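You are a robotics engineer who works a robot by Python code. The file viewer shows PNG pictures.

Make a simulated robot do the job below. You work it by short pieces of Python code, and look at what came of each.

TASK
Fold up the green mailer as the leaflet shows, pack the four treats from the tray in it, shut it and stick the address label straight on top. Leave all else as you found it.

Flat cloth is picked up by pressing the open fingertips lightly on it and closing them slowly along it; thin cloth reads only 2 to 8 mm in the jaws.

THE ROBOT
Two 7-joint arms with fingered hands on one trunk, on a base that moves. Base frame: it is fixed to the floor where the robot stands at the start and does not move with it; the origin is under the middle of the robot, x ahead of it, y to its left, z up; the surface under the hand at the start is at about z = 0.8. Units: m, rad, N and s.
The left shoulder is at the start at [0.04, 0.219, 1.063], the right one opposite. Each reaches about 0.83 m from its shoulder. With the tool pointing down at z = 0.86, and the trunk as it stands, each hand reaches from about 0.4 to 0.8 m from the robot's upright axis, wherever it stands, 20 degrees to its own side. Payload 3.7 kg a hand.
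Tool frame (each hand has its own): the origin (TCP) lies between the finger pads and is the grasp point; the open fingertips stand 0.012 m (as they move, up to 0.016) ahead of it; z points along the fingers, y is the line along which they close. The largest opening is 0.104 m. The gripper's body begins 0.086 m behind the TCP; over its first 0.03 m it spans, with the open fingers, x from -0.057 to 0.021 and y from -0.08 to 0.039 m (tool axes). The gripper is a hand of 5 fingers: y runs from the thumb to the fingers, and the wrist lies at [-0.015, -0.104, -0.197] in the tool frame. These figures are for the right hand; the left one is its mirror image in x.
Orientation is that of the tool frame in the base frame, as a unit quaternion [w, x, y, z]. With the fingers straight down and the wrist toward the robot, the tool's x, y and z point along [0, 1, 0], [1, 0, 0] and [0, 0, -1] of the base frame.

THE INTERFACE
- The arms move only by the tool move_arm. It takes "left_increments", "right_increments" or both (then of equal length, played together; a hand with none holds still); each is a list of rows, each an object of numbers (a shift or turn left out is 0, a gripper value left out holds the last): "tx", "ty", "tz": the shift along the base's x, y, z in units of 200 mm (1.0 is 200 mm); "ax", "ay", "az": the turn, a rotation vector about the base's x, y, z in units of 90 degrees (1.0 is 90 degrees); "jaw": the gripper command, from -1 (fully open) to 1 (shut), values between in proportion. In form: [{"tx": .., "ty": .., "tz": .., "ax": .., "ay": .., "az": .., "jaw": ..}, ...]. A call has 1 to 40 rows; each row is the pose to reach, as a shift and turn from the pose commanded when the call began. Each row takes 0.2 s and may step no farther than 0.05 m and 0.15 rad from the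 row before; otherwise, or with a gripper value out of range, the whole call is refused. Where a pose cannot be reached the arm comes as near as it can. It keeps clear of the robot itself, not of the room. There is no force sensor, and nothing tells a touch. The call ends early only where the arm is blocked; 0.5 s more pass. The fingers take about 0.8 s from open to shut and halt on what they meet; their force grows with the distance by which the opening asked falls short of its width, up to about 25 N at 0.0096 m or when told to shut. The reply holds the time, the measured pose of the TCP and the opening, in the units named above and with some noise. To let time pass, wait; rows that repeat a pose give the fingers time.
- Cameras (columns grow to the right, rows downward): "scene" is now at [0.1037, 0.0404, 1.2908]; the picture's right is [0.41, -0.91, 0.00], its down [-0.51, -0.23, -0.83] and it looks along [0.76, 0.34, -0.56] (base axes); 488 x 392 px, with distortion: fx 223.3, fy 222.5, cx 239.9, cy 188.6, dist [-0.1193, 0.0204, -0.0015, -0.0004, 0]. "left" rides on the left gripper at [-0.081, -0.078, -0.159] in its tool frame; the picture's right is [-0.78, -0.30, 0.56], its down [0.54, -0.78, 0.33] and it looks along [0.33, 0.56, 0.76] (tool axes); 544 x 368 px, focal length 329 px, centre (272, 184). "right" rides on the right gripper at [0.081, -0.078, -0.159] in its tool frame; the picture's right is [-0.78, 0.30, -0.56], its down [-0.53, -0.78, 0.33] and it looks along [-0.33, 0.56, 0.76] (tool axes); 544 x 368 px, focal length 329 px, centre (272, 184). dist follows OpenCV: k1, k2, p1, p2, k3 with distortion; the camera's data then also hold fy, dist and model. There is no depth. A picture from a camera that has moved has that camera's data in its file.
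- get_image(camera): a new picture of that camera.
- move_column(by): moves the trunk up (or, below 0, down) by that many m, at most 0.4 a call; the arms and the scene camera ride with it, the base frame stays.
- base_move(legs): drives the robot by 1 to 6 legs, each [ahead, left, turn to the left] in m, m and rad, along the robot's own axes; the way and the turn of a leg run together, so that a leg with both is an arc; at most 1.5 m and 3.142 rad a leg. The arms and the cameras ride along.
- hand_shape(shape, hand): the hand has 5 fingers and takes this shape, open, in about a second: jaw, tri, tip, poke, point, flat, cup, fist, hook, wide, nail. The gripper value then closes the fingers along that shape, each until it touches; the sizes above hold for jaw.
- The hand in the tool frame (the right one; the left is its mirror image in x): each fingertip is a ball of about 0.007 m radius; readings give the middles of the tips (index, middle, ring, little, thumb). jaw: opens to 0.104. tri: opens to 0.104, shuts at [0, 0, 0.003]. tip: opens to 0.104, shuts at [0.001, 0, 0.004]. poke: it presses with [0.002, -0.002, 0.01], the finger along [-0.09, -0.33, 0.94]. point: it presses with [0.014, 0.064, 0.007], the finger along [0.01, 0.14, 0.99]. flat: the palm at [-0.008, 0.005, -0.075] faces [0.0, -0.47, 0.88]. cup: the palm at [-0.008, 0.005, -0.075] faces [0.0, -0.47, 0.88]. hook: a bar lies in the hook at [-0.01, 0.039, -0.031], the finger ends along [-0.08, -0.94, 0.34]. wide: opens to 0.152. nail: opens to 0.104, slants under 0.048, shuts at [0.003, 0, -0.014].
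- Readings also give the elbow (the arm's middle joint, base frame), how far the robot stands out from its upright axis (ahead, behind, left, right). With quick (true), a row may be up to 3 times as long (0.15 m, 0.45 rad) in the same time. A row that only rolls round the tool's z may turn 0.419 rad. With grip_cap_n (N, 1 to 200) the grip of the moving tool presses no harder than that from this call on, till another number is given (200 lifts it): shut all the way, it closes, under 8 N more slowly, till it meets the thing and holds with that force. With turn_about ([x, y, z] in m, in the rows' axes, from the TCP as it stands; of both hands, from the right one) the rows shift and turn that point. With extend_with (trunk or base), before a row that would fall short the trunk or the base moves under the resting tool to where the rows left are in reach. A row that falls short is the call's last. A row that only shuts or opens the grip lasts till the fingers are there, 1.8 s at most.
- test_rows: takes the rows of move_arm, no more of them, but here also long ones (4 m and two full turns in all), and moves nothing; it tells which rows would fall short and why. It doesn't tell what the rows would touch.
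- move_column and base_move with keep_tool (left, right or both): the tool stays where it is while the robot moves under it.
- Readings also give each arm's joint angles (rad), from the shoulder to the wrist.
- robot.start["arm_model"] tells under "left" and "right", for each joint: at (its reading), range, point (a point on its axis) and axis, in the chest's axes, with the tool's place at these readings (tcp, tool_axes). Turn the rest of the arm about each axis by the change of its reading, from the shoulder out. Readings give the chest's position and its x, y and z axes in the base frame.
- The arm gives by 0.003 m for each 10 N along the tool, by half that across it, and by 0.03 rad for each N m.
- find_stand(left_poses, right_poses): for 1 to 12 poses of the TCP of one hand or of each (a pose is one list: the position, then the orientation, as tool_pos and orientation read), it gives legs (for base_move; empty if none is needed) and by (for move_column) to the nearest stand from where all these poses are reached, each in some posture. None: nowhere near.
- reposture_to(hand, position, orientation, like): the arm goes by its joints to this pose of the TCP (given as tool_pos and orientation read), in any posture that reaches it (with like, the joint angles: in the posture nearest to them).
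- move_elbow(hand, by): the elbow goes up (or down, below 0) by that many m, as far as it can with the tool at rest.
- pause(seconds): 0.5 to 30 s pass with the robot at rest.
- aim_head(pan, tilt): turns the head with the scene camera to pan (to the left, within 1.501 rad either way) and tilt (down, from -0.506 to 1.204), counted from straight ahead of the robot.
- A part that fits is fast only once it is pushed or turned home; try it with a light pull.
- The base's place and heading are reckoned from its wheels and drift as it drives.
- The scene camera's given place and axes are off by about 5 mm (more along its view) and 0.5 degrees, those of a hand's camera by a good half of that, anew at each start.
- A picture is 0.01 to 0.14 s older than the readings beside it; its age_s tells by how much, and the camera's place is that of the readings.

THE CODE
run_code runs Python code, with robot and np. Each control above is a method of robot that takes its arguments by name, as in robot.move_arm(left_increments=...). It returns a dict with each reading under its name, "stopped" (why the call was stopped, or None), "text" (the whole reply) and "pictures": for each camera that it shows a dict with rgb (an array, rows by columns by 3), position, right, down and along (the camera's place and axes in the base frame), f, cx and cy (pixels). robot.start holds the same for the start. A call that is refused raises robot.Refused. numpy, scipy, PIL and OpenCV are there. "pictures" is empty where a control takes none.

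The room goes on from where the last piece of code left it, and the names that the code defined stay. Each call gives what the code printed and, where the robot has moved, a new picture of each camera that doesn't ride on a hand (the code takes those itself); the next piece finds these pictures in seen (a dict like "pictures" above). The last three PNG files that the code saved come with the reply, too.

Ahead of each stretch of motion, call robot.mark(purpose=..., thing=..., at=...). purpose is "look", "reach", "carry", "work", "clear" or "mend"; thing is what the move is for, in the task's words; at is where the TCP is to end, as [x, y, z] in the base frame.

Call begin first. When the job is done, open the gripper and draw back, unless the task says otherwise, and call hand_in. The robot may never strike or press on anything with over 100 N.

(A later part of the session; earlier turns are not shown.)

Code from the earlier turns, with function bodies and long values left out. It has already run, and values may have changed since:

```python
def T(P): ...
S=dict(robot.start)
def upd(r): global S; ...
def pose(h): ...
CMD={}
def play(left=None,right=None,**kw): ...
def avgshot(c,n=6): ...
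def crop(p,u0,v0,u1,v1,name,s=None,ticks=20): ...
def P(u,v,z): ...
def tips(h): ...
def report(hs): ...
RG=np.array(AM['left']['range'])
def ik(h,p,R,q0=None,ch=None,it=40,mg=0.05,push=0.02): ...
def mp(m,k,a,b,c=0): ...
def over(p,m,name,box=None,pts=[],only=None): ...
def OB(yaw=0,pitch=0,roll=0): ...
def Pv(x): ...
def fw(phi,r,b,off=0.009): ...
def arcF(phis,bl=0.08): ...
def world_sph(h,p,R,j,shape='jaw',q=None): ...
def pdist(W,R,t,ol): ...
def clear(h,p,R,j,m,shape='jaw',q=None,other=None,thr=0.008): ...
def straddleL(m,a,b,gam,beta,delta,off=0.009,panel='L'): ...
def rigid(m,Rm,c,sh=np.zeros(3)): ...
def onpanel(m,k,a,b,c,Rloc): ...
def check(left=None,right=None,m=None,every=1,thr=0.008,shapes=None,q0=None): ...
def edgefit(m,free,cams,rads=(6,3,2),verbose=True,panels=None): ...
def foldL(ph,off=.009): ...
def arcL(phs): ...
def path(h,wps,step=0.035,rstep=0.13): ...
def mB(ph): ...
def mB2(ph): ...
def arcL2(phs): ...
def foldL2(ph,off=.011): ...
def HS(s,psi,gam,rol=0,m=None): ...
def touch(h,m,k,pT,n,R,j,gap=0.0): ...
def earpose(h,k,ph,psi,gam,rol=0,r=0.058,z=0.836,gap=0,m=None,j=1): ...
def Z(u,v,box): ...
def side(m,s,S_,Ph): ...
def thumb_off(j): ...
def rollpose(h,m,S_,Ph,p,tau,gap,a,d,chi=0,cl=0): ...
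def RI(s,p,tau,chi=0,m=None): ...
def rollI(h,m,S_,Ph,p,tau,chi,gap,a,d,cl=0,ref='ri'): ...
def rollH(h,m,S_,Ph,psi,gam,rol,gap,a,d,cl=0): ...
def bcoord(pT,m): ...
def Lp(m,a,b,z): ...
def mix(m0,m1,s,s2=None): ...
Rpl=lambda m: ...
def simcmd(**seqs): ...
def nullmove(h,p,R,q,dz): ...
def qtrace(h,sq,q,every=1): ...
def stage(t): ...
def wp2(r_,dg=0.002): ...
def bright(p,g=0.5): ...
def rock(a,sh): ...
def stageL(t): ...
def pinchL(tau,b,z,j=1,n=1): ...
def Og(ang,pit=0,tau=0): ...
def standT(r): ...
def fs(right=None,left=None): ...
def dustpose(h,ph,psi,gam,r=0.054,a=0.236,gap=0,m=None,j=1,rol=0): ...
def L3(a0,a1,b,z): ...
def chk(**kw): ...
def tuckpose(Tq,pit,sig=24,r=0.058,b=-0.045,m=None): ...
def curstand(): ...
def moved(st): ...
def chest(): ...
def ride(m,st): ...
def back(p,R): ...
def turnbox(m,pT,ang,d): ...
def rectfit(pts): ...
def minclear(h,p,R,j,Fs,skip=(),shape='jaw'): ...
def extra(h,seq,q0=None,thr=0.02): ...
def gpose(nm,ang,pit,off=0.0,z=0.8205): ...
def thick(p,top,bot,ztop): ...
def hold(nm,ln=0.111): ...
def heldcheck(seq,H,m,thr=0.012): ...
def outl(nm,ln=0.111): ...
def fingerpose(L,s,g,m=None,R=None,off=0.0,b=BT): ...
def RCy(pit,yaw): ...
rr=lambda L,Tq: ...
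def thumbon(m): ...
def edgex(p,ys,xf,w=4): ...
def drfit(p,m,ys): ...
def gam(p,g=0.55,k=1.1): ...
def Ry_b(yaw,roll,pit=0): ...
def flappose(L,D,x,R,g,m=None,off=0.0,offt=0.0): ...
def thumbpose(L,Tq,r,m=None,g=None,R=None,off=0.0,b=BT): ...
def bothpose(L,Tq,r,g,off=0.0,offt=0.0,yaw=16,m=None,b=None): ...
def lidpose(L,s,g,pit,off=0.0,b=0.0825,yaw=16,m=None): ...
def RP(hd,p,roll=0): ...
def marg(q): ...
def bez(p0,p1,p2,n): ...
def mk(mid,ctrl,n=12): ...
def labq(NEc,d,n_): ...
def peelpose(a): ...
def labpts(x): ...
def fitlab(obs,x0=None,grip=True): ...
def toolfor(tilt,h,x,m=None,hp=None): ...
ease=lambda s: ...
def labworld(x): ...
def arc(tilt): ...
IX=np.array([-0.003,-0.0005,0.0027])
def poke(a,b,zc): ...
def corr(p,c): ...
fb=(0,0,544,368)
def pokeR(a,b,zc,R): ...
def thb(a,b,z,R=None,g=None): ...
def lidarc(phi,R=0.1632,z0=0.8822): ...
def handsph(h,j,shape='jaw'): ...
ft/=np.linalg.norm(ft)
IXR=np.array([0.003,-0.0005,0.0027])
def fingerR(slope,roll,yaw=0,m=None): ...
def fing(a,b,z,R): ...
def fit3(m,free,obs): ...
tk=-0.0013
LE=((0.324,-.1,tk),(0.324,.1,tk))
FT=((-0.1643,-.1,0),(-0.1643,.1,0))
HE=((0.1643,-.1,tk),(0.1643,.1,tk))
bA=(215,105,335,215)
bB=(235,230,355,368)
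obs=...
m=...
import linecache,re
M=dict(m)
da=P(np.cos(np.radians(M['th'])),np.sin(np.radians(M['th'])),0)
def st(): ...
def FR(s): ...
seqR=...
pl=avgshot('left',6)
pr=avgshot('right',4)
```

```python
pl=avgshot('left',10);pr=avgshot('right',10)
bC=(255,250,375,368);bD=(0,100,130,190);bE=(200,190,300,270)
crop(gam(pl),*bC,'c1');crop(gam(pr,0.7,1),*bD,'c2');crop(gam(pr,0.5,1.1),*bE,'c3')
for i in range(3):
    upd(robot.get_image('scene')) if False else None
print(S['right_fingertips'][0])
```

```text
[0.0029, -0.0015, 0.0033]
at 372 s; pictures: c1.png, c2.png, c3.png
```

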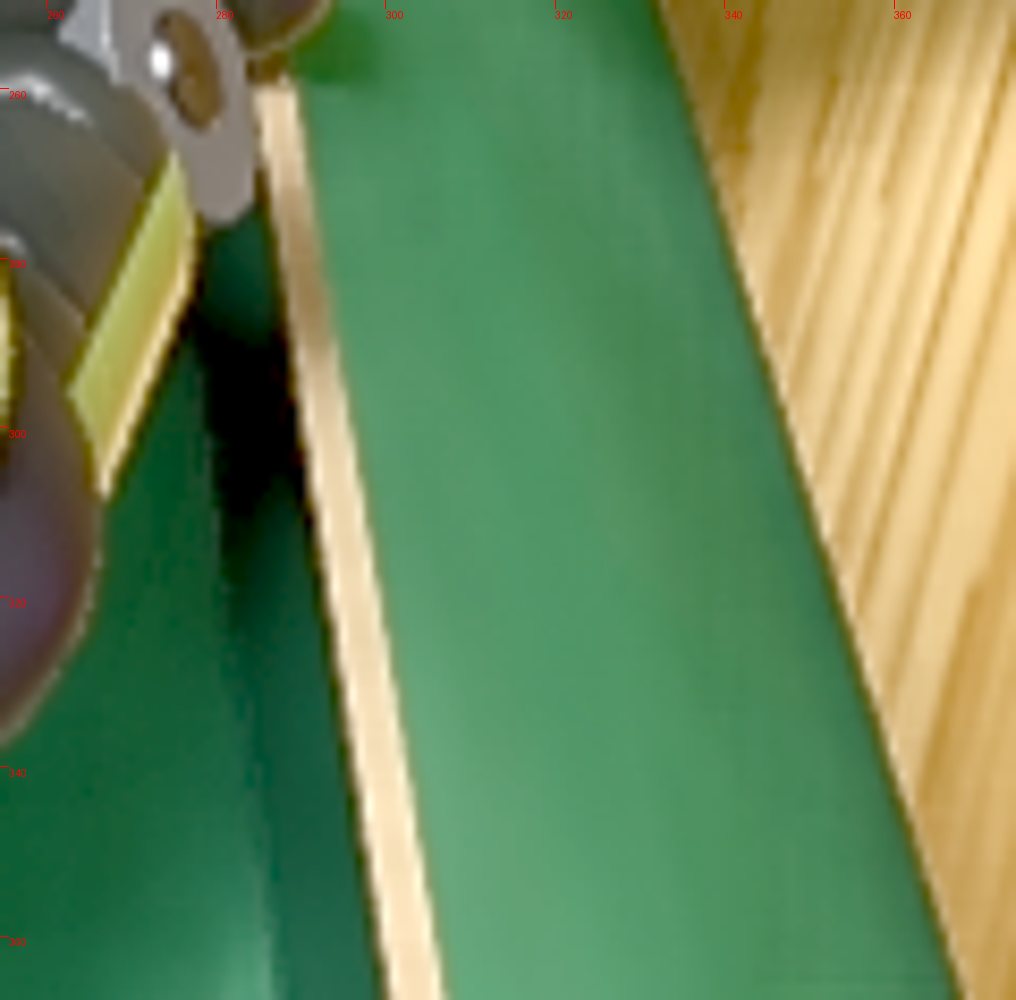

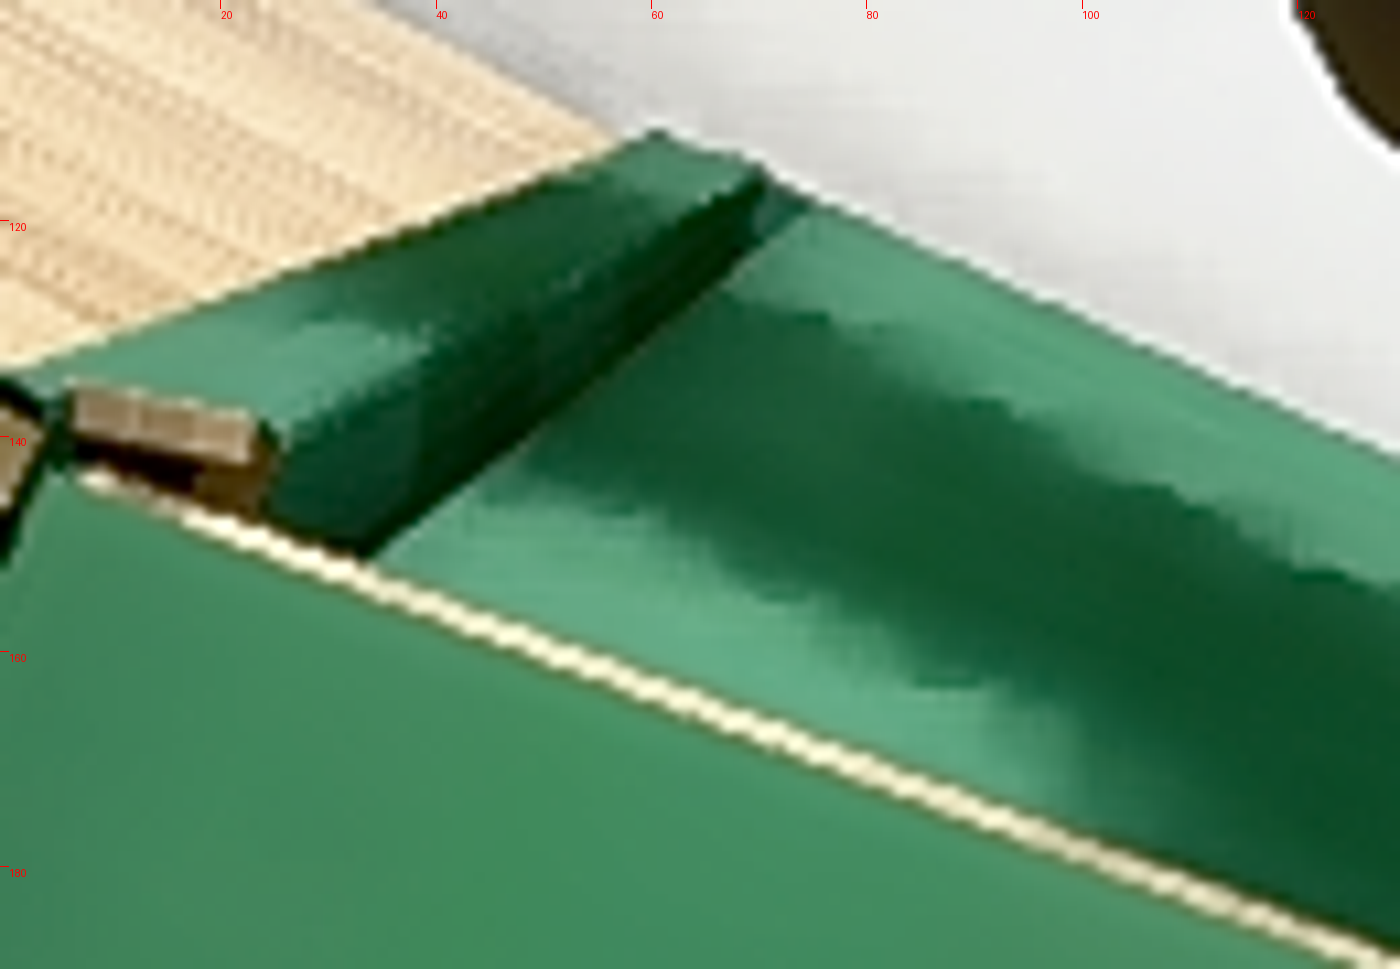

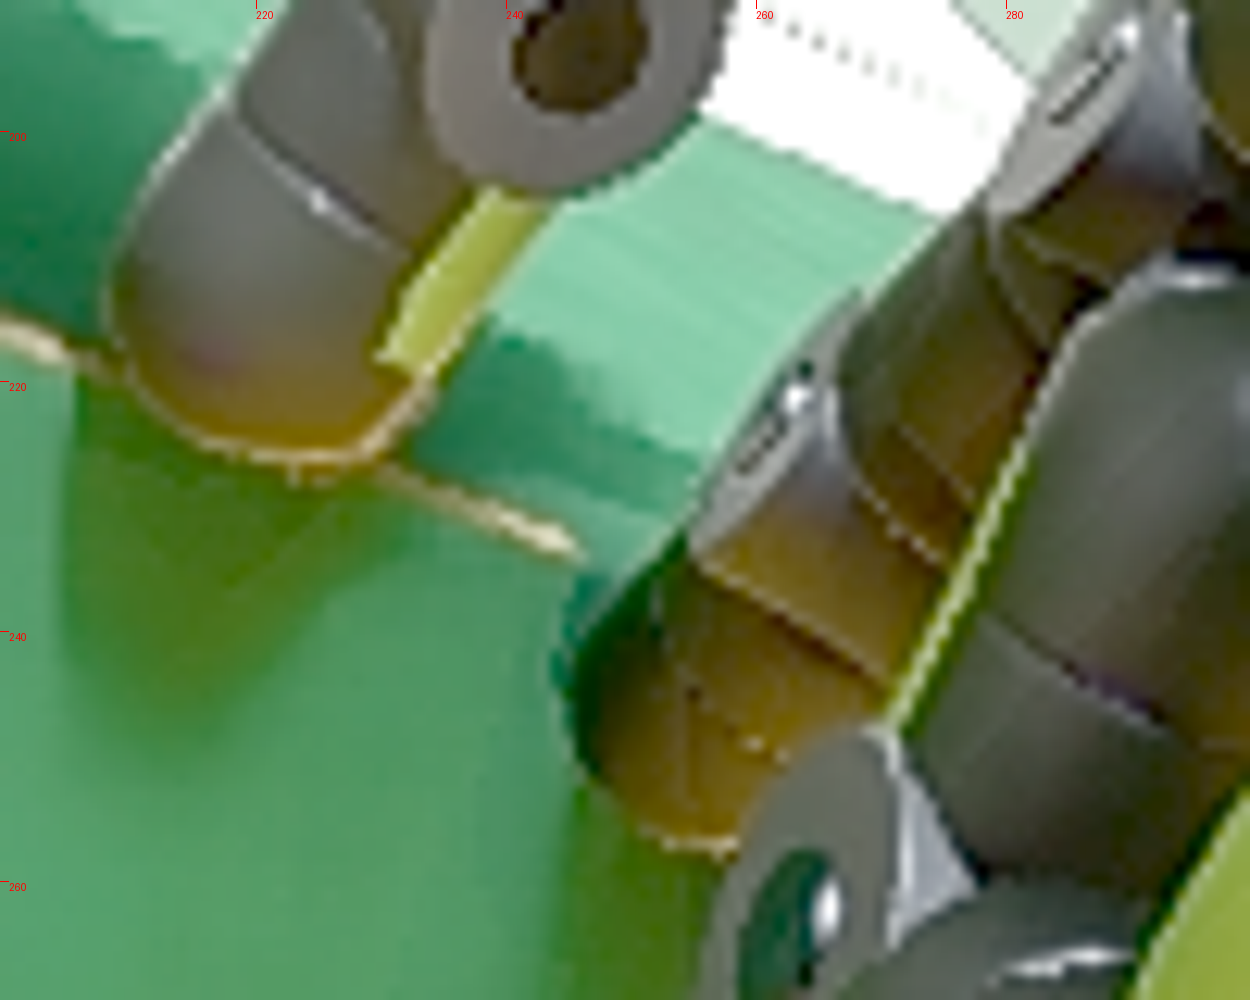

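```python
FB=((-0.081,-0.1,tk),(-0.081,0.1,tk))
obs=[(pl,'L',*LE,Z(275,990,bC)),(pl,'L',*LE,Z(205,380,bC)),
(pl,'F',*FT,Z(415,990,bC)),(pl,'F',*FT,Z(278,120,bC)),
(pl,'F',*FB,Z(965,990,bC)),(pl,'F',*FB,Z(665,30,bC)),
(pr,'F',*FT,Z(200,522,bD)),(pr,'F',*FT,Z(1380,968,bD)),(pr,'F',*FT,Z(560,540,bE)),(pr,'F',(-0.1643,0.011,0),None,Z(582,552,bE)),(pr,'F',(-0.1643,0.1255,0),None,Z(72,478,bD)),
(pr,'L',(0.17,0.1175,tk),(0.32,0.1175,tk),Z(375,555,bD)),(pr,'L',(0.17,0.1175,tk),(0.32,0.1175,tk),Z(810,205,bD)),
(pr,'L',*HE,Z(1390,452,bD)),(pr,'L',*HE,Z(900,245,bD)),(pr,'L',*HE,Z(900,200,bE)),
(pr,'Rl',(-0.078,0.2125,tk),(0.078,0.2125,tk),Z(100,340,bD)),(pr,'Rl',(0.078,0.2125,tk),None,Z(655,128,bD)),
(pr,'F',*FB,Z(0,855,fb)),(pr,'F',*FB,Z(600,940,fb))]
m=fit3(M,['u','v','z','th','B','L','F'],obs)
def summ(m):print('lid edge',bcoord(mp(m,'L',0.324,0,tk),m).round(4),'wall',bcoord(mp(m,'F',-0.1643,0.0,0),m).round(4),'hinge',bcoord(mp(m,'B',0.1655,0,0),m).round(4),'R',bcoord(tips('right')[0],m).round(4),'L',bcoord(tips('left')[0],m).round(4))
summ(m);print(M['u'],M['v'],M['th'])
```

```text
{'u': 0.6094, 'v': 0.1488, 'z': 0.8004, 'th': 36.9385, 'B': 90.3617, 'L': 90.8754, 'F': 86.0278} [ 0.3 -0.1 -0.1 -0.3  0.   0.4  0.5  0.2  0.6 -0.3  0.2  0.3  0.4 -0.3  0.2 -0.6 -1.4 -0.8  0.5 -0.1  0.1 -0.1 -0.2]
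lid edge [-0.078  -0.      0.8828] wall [-0.0868  0.      0.8835] hinge [0.0805 0.     0.8849] R [-0.0848  0.0017  0.8794] L [-0.0893  0.0345  0.8907]
0.6067611150169787 0.15041284544111067 36.94627724170349
at 372 s; pictures: none, as the robot has not moved
```

```python
M=dict(m);da=P(np.cos(np.radians(M['th'])),np.sin(np.radians(M['th'])),0);db=np.cross([0,0,1],da)
report(['left']);st()
seqR=[fing(a,0.002,z,FR(55)) for a,z in[(-0.0795,0.8795),(-0.0765,0.879)]]
robot.mark(purpose='mend',thing='tuck of the mailer lid, eased back to open it',at=[float(x) for x in seqR[-1][0]])
play(right=seqR);st();report(['left'])
pl=avgshot('left',8);pr=avgshot('right',8)
over(gam(pl),M,'c1',box=bC,only=['F','L']);over(gam(pr),M,'c2',only=['F','L','Rl']);crop(gam(pr,0.5,1.1),*bE,'c3')
```

```text
left T [0.5218 0.1217 0.8934] err mm [ 0.3 -2.3  8.2] rot [-0.5 -0.6 -0.3] gap 0.0002 q [ 0.69  0.91 -1.    2.07  0.68 -0.69  0.43] elb [0.31 0.53 1.03]
    index [0.5173 0.1227 0.8907] thumb [0.5061 0.1324 0.931 ] tool [-0.0031, -0.0042, 0.0013] [-0.0063, -0.0034, -0.0415]
R tip [-0.0848  0.0017  0.8794] cmd [-0.0822  0.0028  0.8798] arm err [-0.0025 -0.0012  0.0007] flex [-0.0001 -0.001   0.0006] | L tip [-0.0893  0.0345  0.8907]
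right T [0.5432 0.0994 0.8821] err mm [-3.7 -1.4  1.5] rot [ 0.1 -0.1 -0.1] gap 0.0 q [ 1.18  0.38 -2.02  1.68 -0.96 -0.94  2.38] elb [ 0.27 -0.26  1.06]
    index [0.5412 0.1029 0.879 ] thumb [0.51   0.0857 0.903 ] tool [0.0036, -0.003, 0.002] [0.0062, -0.0042, -0.0409]
R tip [-0.0821  0.0042  0.879 ] cmd [-0.0765  0.002   0.879 ] arm err [-0.0037  0.0011  0.0015] flex [ 0.0006 -0.0025 -0.0007] | L tip [-0.089   0.0355  0.8903]
left T [0.5216 0.1219 0.8931] err mm [ 0.2 -2.1  7.9] rot [-0.5 -0.5 -0.2] gap 0.0002 q [ 0.69  0.91 -1.    2.07  0.68 -0.69  0.43] elb [0.32 0.53 1.03]
    index [0.5169 0.1238 0.8903] thumb [0.5064 0.1328 0.9306] tool [-0.0027, -0.005, 0.0011] [-0.0058, -0.0034, -0.0414]
at 372 s; pictures: scene, c1.png, c2.png, c3.png
```

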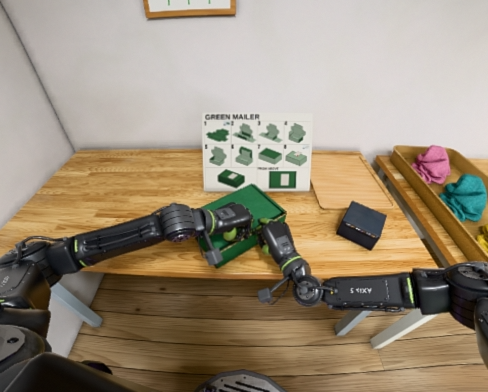

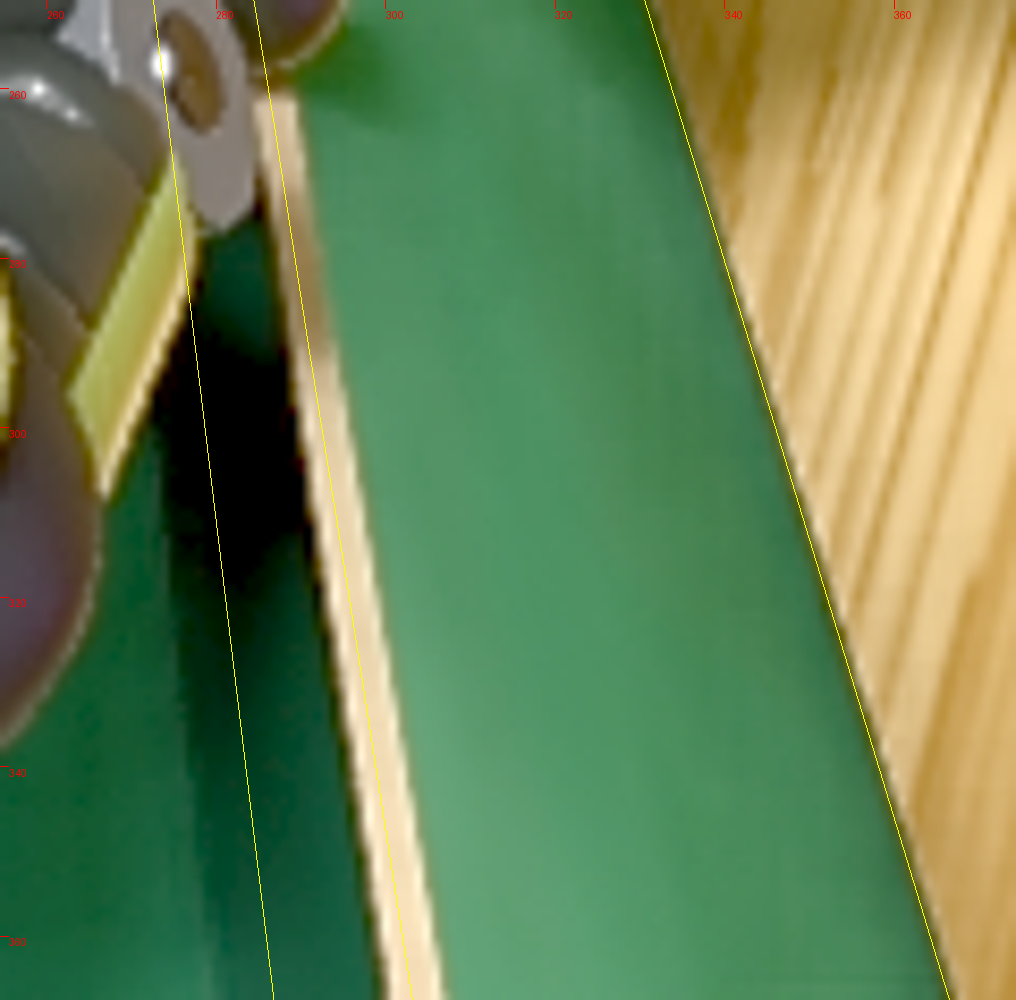

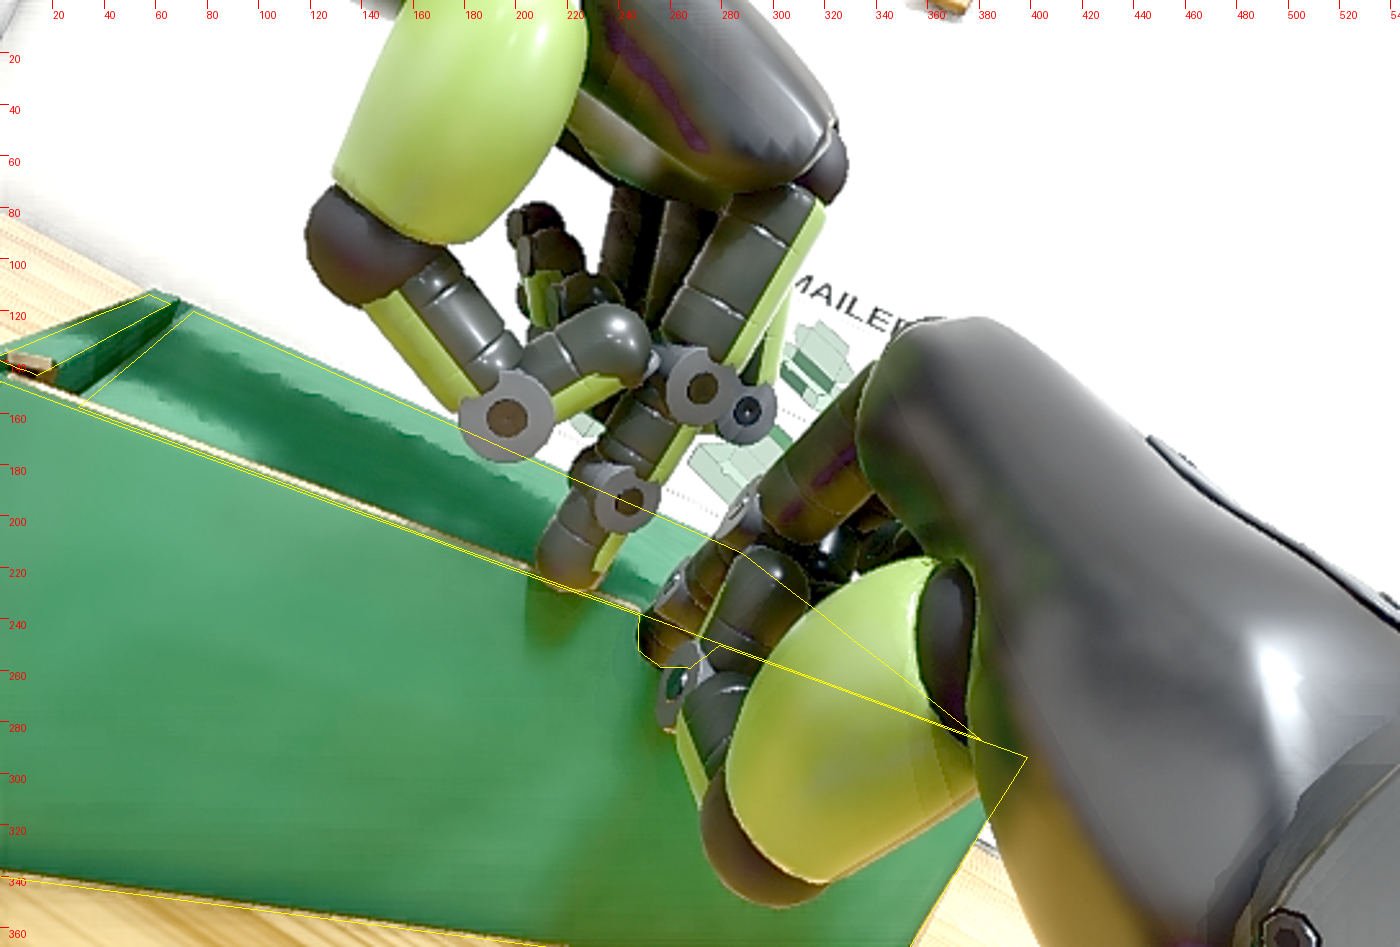

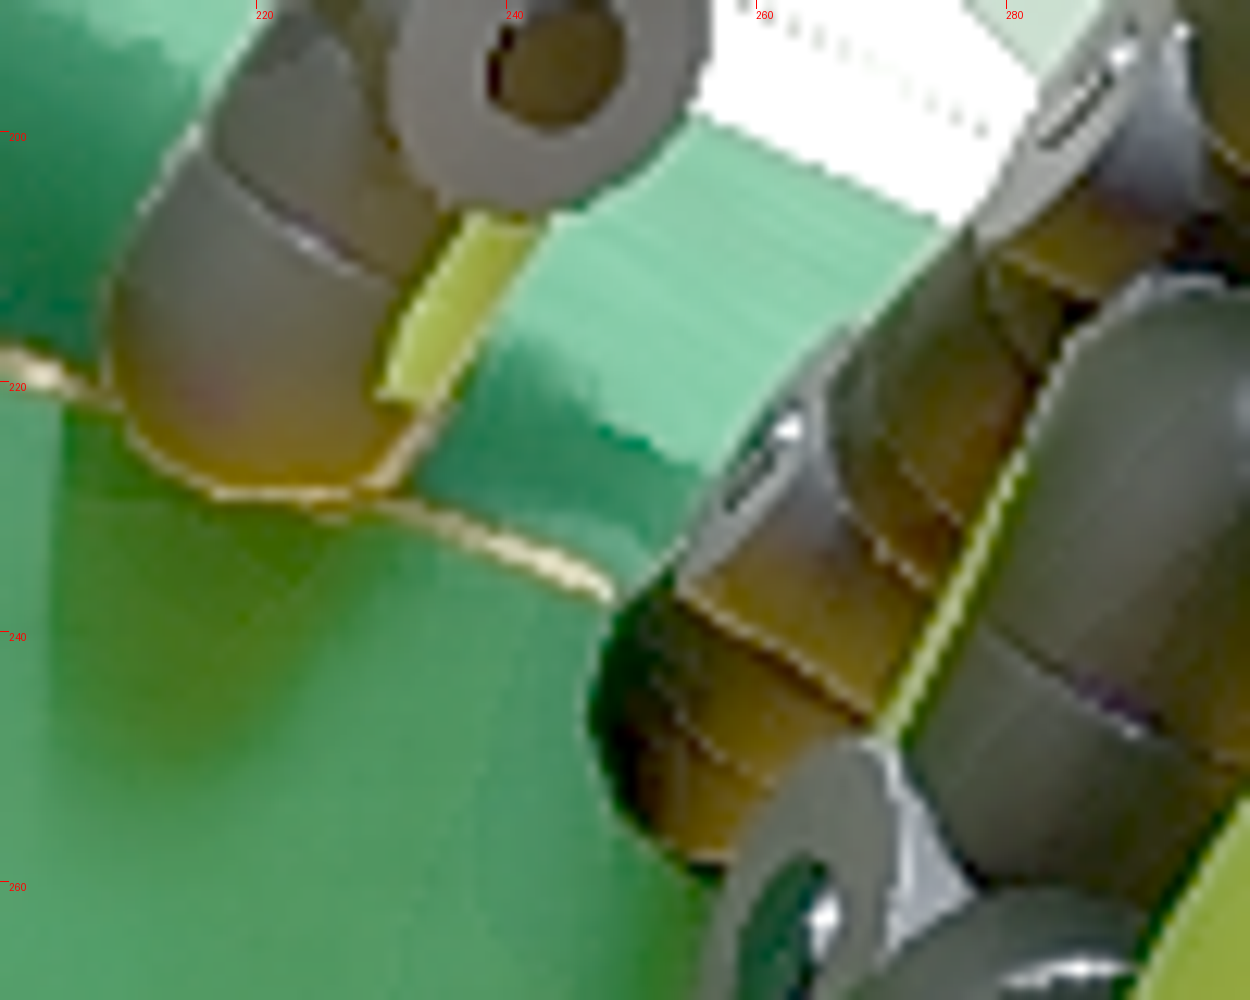

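```python
seqR=[fing(a,0.0005,z,FR(55)) for a,z in[(-0.0740,0.878),(-0.0720,0.8755)]]
robot.mark(purpose='mend',thing='tuck of the mailer lid, eased back to open it',at=[float(x) for x in seqR[-1][0]])
play(right=seqR);st();report(['left'])
pl=avgshot('left',8);pr=avgshot('right',8)
over(gam(pl),M,'c1',box=bC,only=['F','L']);over(gam(pr),M,'c2',only=['F','L','Rl']);crop(gam(pr,0.5,1.1),*bE,'c3')
```

```text
right T [0.5468 0.0991 0.8819] err mm [-4.6 -3.1  4.8] rot [ 0.2 -0.3 -0. ] gap 0.0 q [ 1.18  0.38 -2.02  1.66 -0.96 -0.93  2.4 ] elb [ 0.27 -0.26  1.06]
    index [0.5451 0.102  0.8797] thumb [0.5135 0.0853 0.9027] tool [0.0031, -0.0022, 0.0014] [0.0062, -0.0042, -0.0409]
R tip [-0.0795  0.0012  0.8797] cmd [-0.072   0.0005  0.8755] arm err [-0.0055  0.0002  0.0048] flex [ 0.0001 -0.0017 -0.0013] | L tip [-0.089   0.0354  0.8903]
left T [0.5215 0.1221 0.8922] err mm [ 0.  -1.9  7. ] rot [-0.3 -0.8 -0.3] gap 0.0002 q [ 0.69  0.91 -1.    2.06  0.68 -0.69  0.43] elb [0.31 0.53 1.03]
    index [0.517  0.1236 0.8903] thumb [0.5066 0.1328 0.9296] tool [-0.0028, -0.0043, 0.0004] [-0.0055, -0.003, -0.0412]
at 373 s; pictures: scene, c1.png, c2.png, c3.png
```

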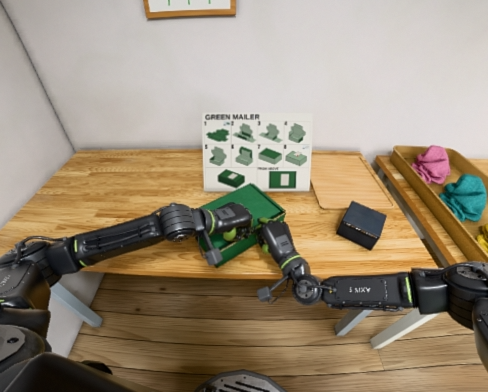

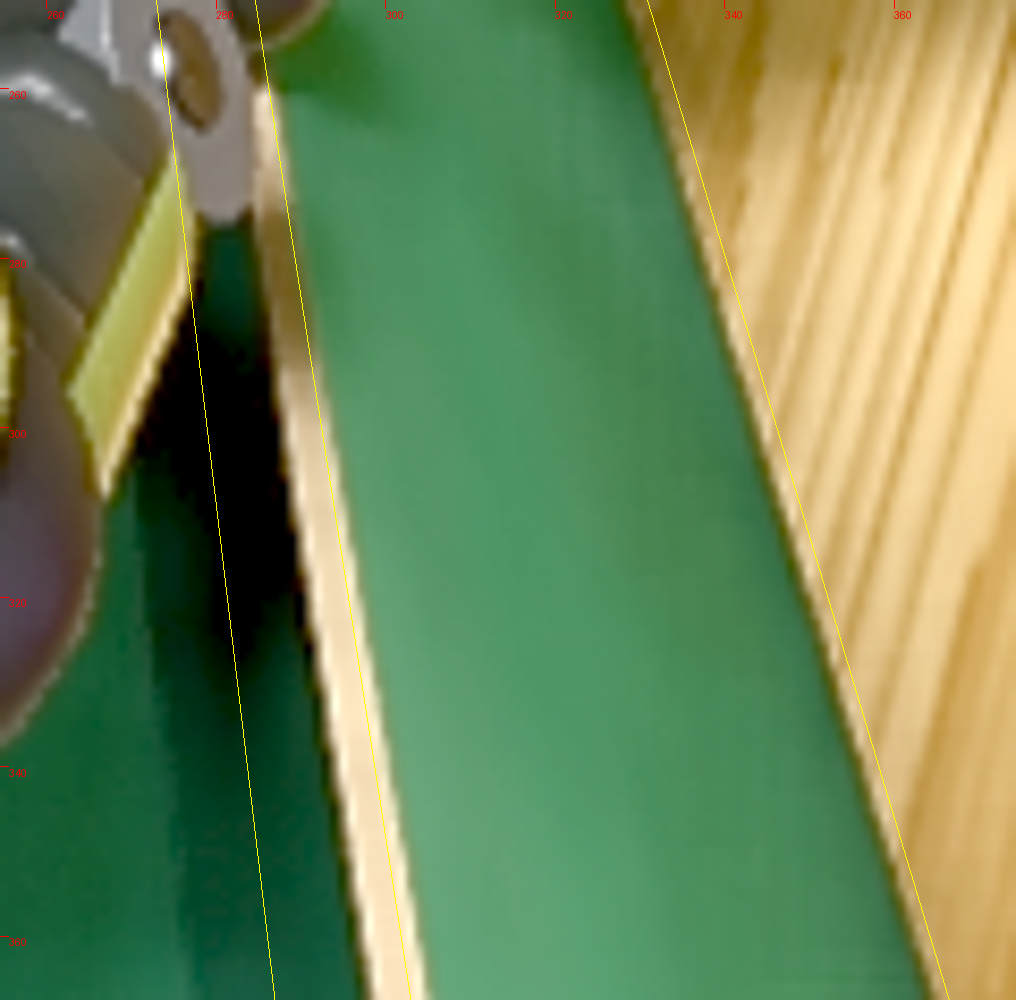

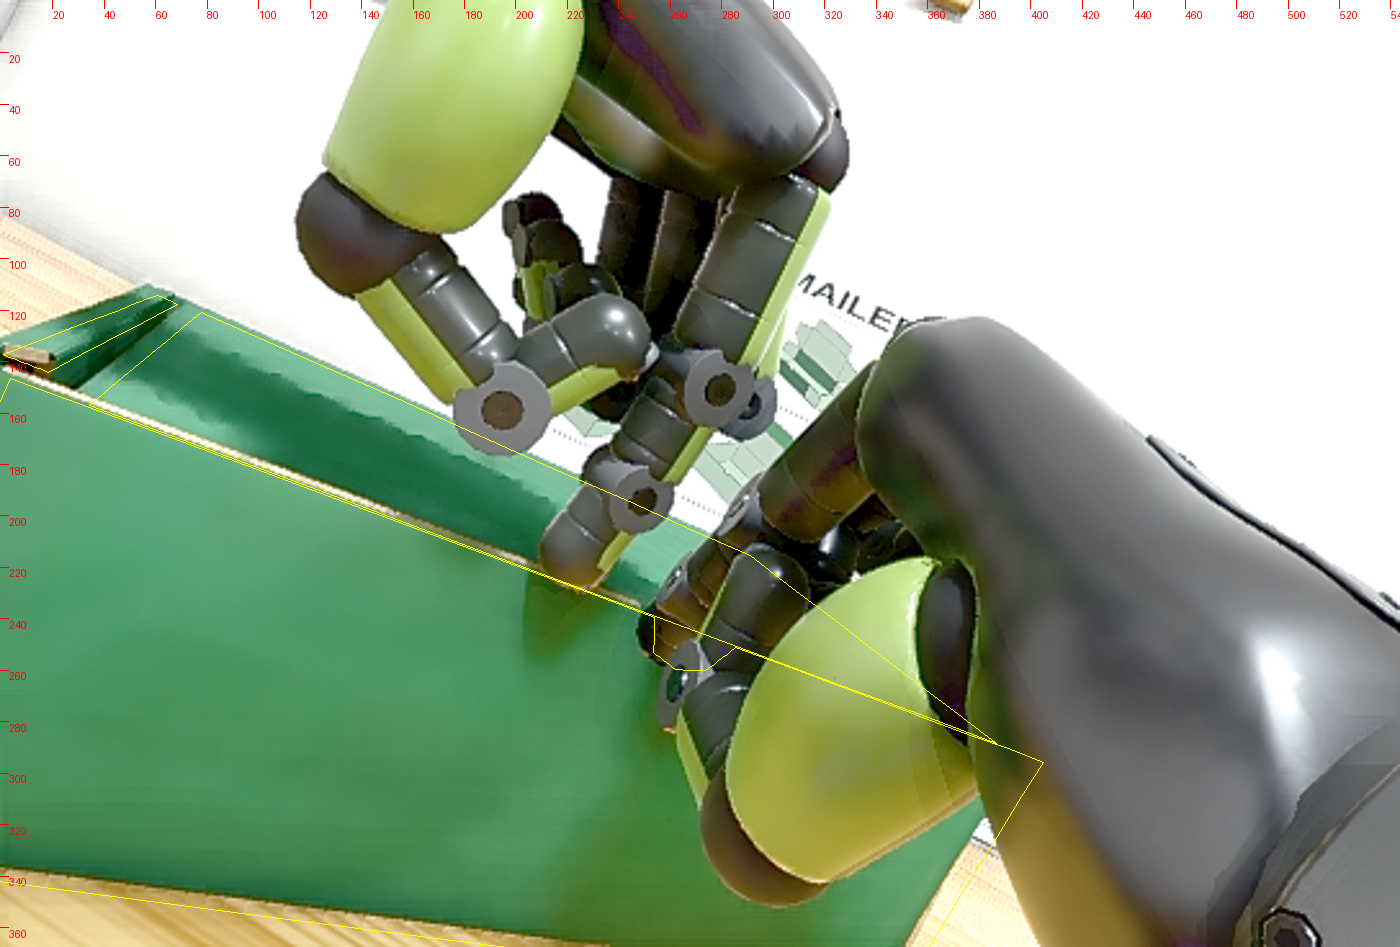

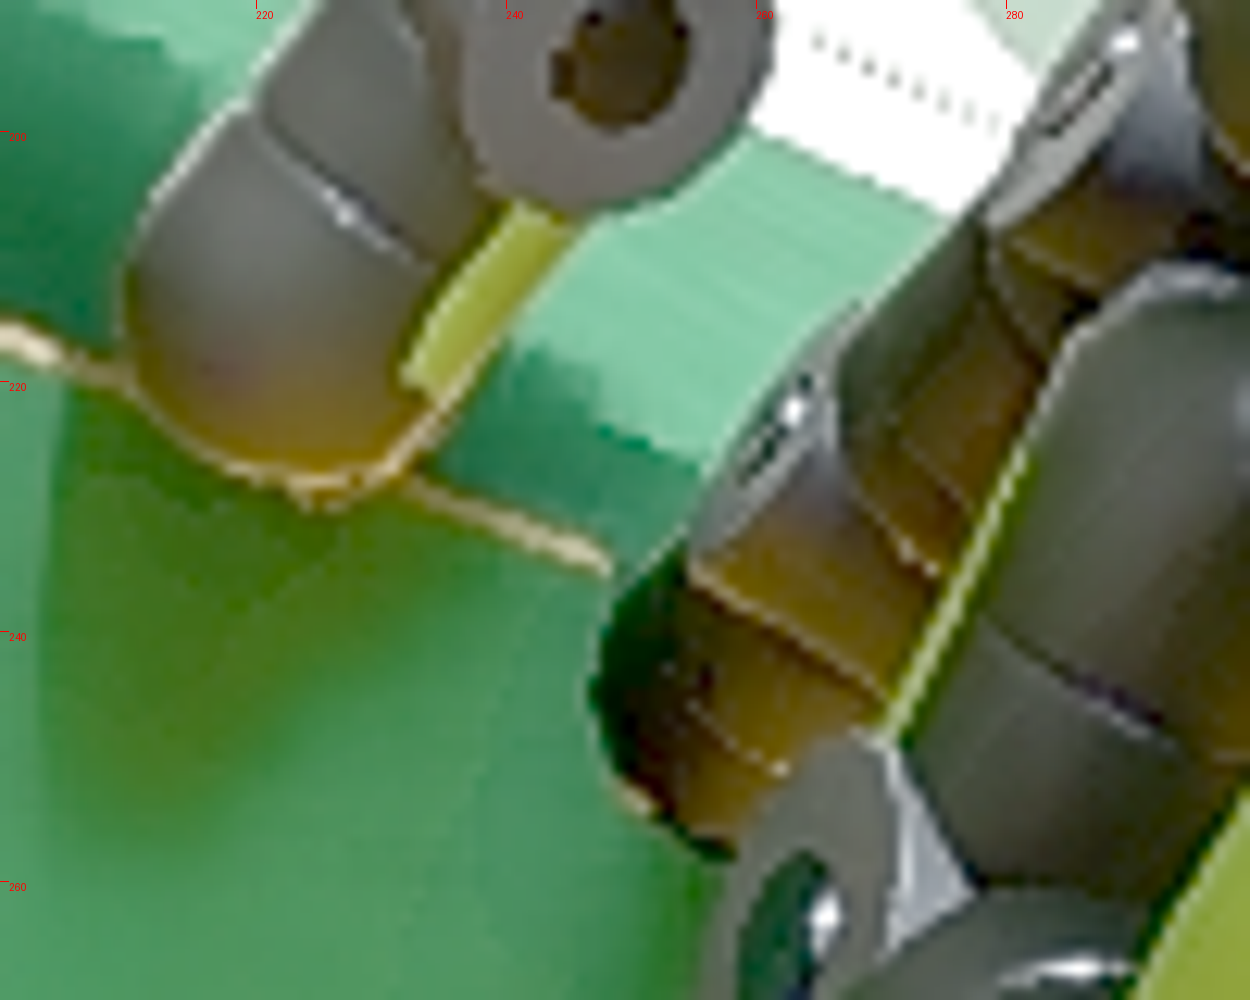

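```python
pl=avgshot('left',10);pr=avgshot('right',10)
crop(gam(pl),*bC,'c1');crop(gam(pr,0.7,1),*bD,'c2');bF=(195,110,315,230);crop(gam(pl),*bF,'c3')
```

```text
at 373 s; pictures: c1.png, c2.png, c3.png
```

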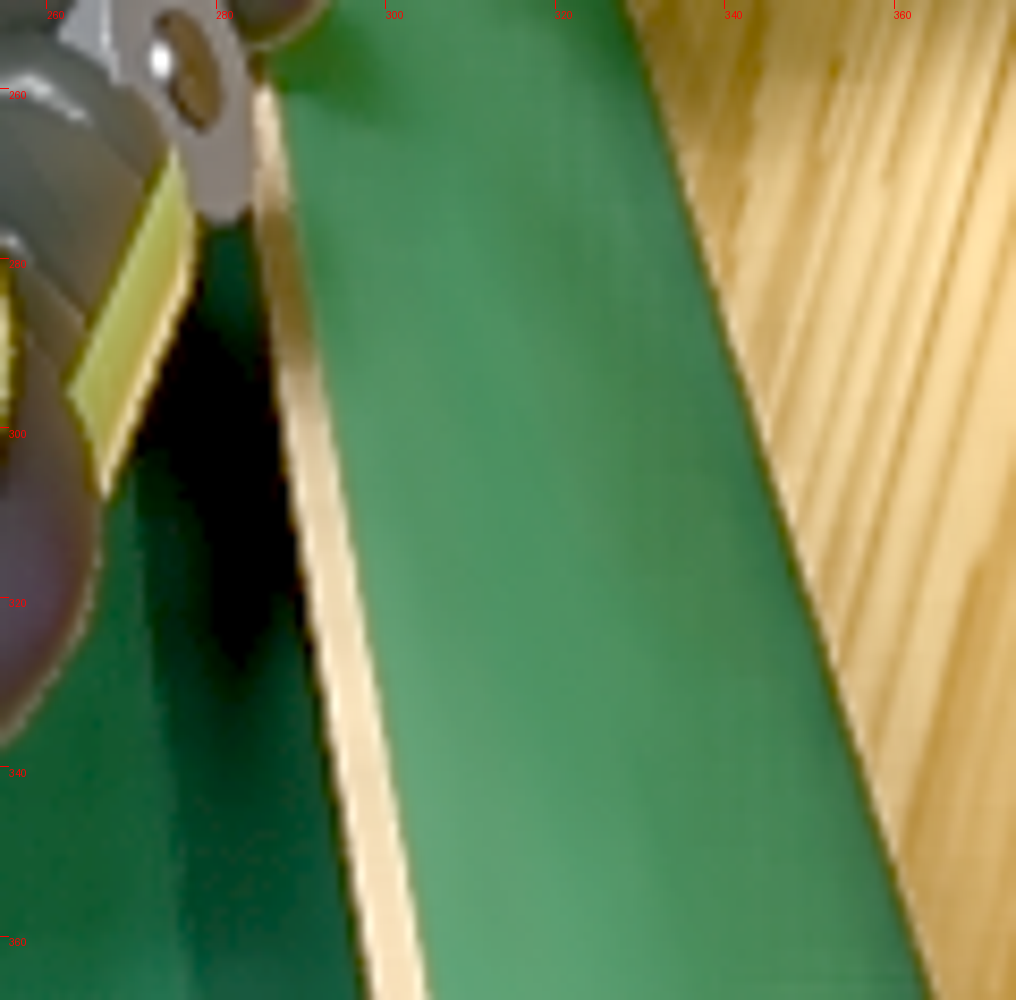

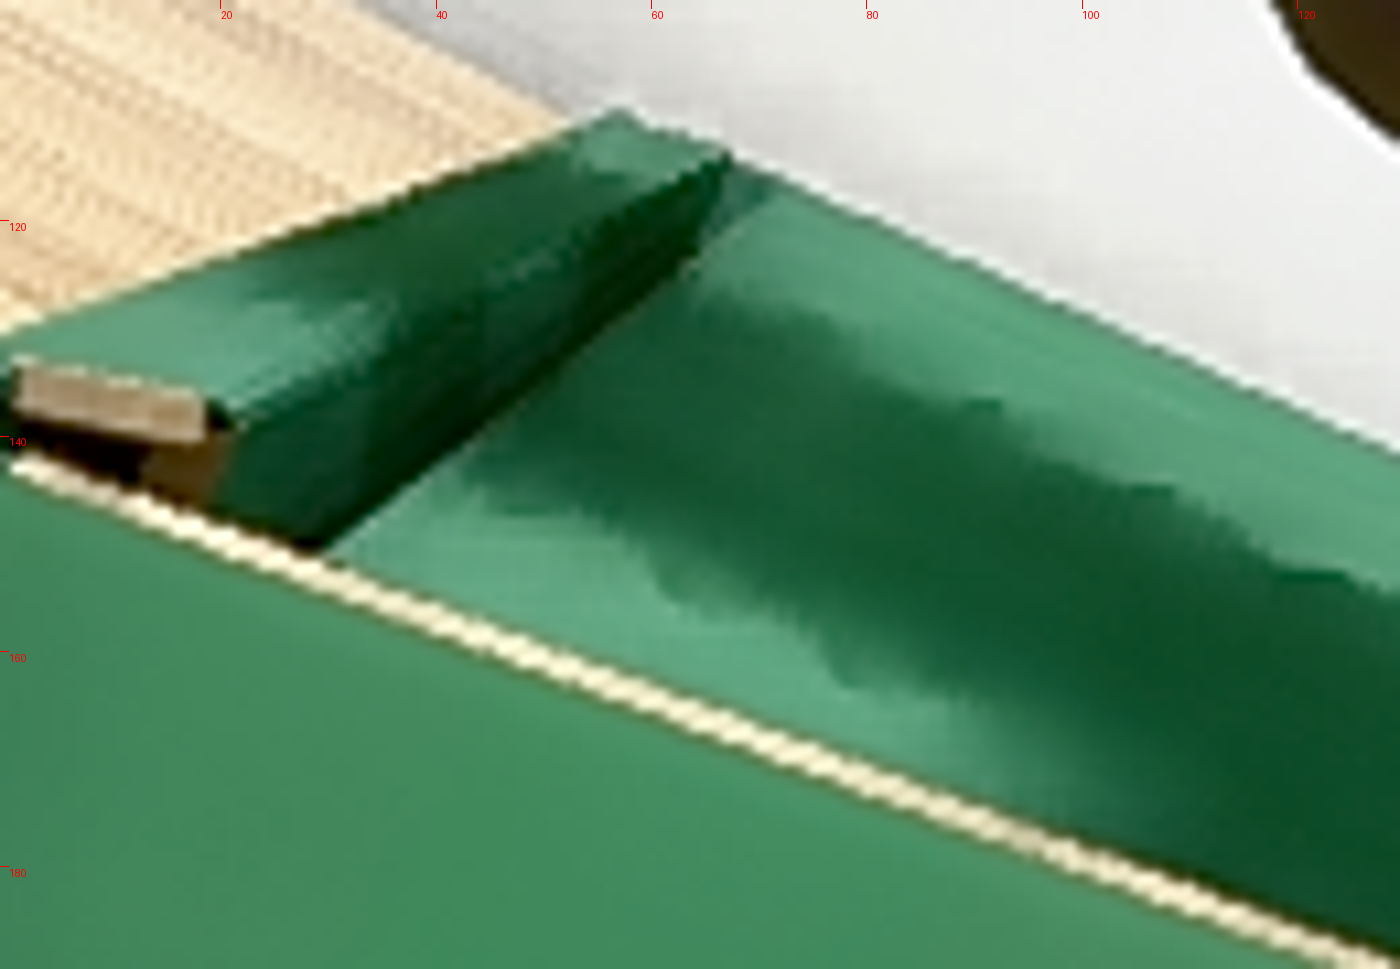

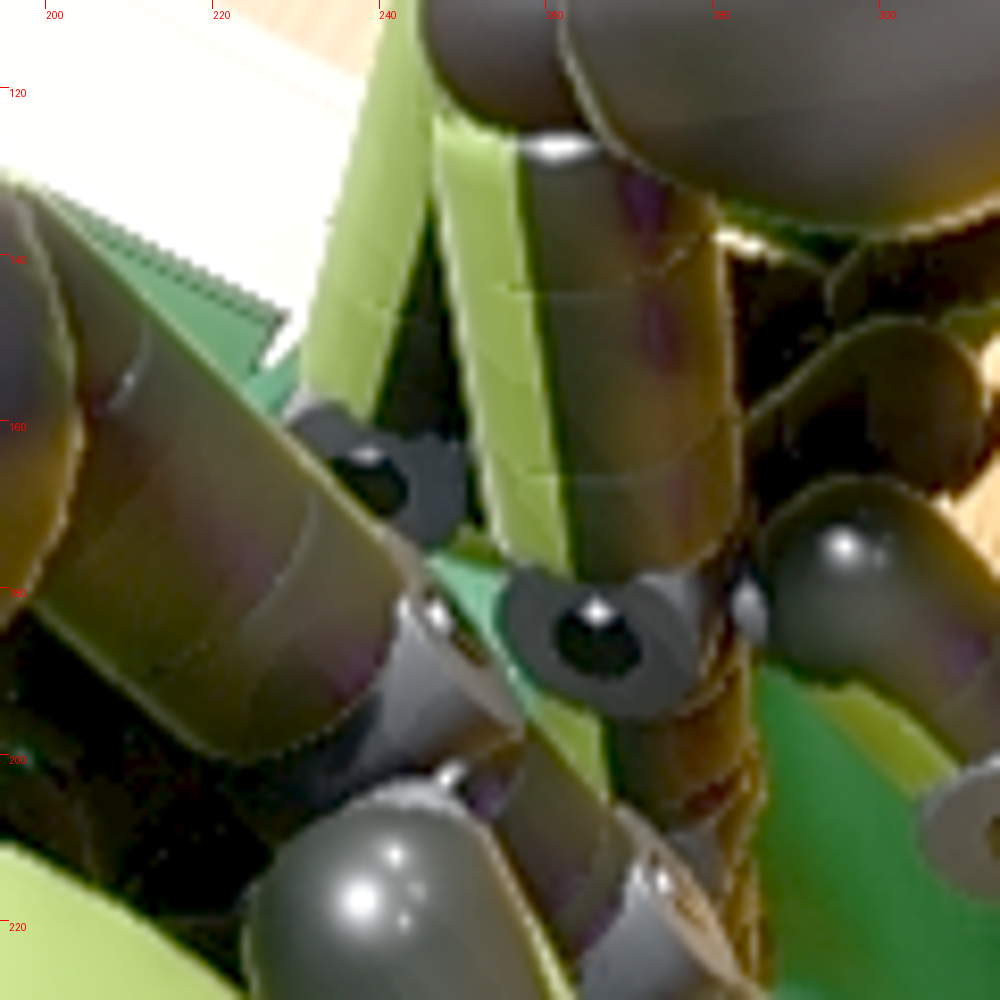

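```python
obs=[(pl,'L',*LE,Z(183,990,bC)),(pl,'L',*LE,Z(137,520,bC)),
(pl,'F',*FT,Z(400,990,bC)),(pl,'F',*FT,Z(272,200,bC)),
(pl,'F',*FB,Z(937,990,bC)),(pl,'F',*FB,Z(635,30,bC)),
(pr,'F',*FT,Z(200,534,bD)),(pr,'F',*FT,Z(1340,960,bD)),(pr,'F',(-0.1643,0.011,0),None,Z(612,568,bE)),(pr,'F',(-0.1643,0.1255,0),None,Z(8,462,bD)),
(pr,'L',(0.17,0.1175,tk),(0.32,0.1175,tk),Z(320,550,bD)),(pr,'L',(0.17,0.1175,tk),(0.32,0.1175,tk),Z(778,185,bD)),
(pr,'L',*HE,Z(1390,452,bD)),(pr,'L',*HE,Z(900,235,bD)),(pr,'L',*HE,Z(900,197,bE)),
(pr,'Rl',(-0.078,0.2125,tk),(0.078,0.2125,tk),Z(100,298,bD)),(pr,'Rl',(0.078,0.2125,tk),None,Z(617,108,bD)),
(pr,'F',*FB,Z(0,862,fb)),(pr,'F',*FB,Z(600,943,fb))]
m=fit3(M,['u','v','z','th','B','L','F'],obs);summ(m)
```

```text
{'u': 0.611, 'v': 0.1534, 'z': 0.8012, 'th': 37.5761, 'B': 88.541, 'L': 92.8264, 'F': 84.6494} [ 0.2 -0.  -1.3 -1.1 -1.8 -1.   0.5  0.4  2.2  1.3 -0.8  0.4 -0.3  0.2 -1.3 -1.4 -1.3  1.1 -0.1 -0.2  2.3  1.6]
lid edge [-0.0753  0.      0.8832] wall [-0.0888  0.      0.8841] hinge [0.0832 0.     0.8856] R [-0.0835 -0.0005  0.8797] L [-0.0926  0.0338  0.8903]
at 373 s; pictures: none, as the robot has not moved
```

```python
seqR=[fing(a,0.001,z,FR(55)) for a,z in[(-0.074,0.8795),(-0.073,0.8812),(-0.0705,0.8812)]]
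robot.mark(purpose='mend',thing='tuck of the mailer lid, eased back to open it',at=[float(x) for x in seqR[-1][0]])
play(right=seqR);st();report(['left'])
pl=avgshot('left',8);pr=avgshot('right',8)
over(gam(pl),M,'c1',box=bC,only=['F','L']);crop(gam(pr,0.7,1),*bD,'c2');crop(gam(pr,0.5,1.1),*bE,'c3')
```

```text
right T [0.5519 0.1041 0.8828] err mm [-0.4  0.6  0. ] rot [ 0.  -0.2 -0.1] gap 0.0 q [ 1.19  0.36 -2.03  1.66 -0.94 -0.94  2.39] elb [ 0.27 -0.25  1.06]
    index [0.5574 0.1091 0.8852] thumb [0.5192 0.0902 0.9051] tool [0.0022, 0.0059, 0.0046] [0.0059, -0.0028, -0.0415]
R tip [-0.0655 -0.0005  0.8852] cmd [-0.0705  0.001   0.8812] arm err [0.0001 0.0007 0.    ] flex [-0.0008  0.0064  0.0019] | L tip [-0.0883  0.0355  0.8816]
left T [0.521  0.1236 0.8852] err mm [-0.5 -0.4 -0. ] rot [ 0.  -0.1 -0. ] gap 0.0002 q [ 0.68  0.91 -1.    2.06  0.67 -0.69  0.44] elb [0.31 0.53 1.03]
    index [0.5175 0.1241 0.8816] thumb [0.5057 0.1349 0.9226] tool [-0.0026, -0.0036, 0.0025] [-0.0057, -0.0042, -0.0414]
at 375 s; pictures: scene, c1.png, c2.png, c3.png
```

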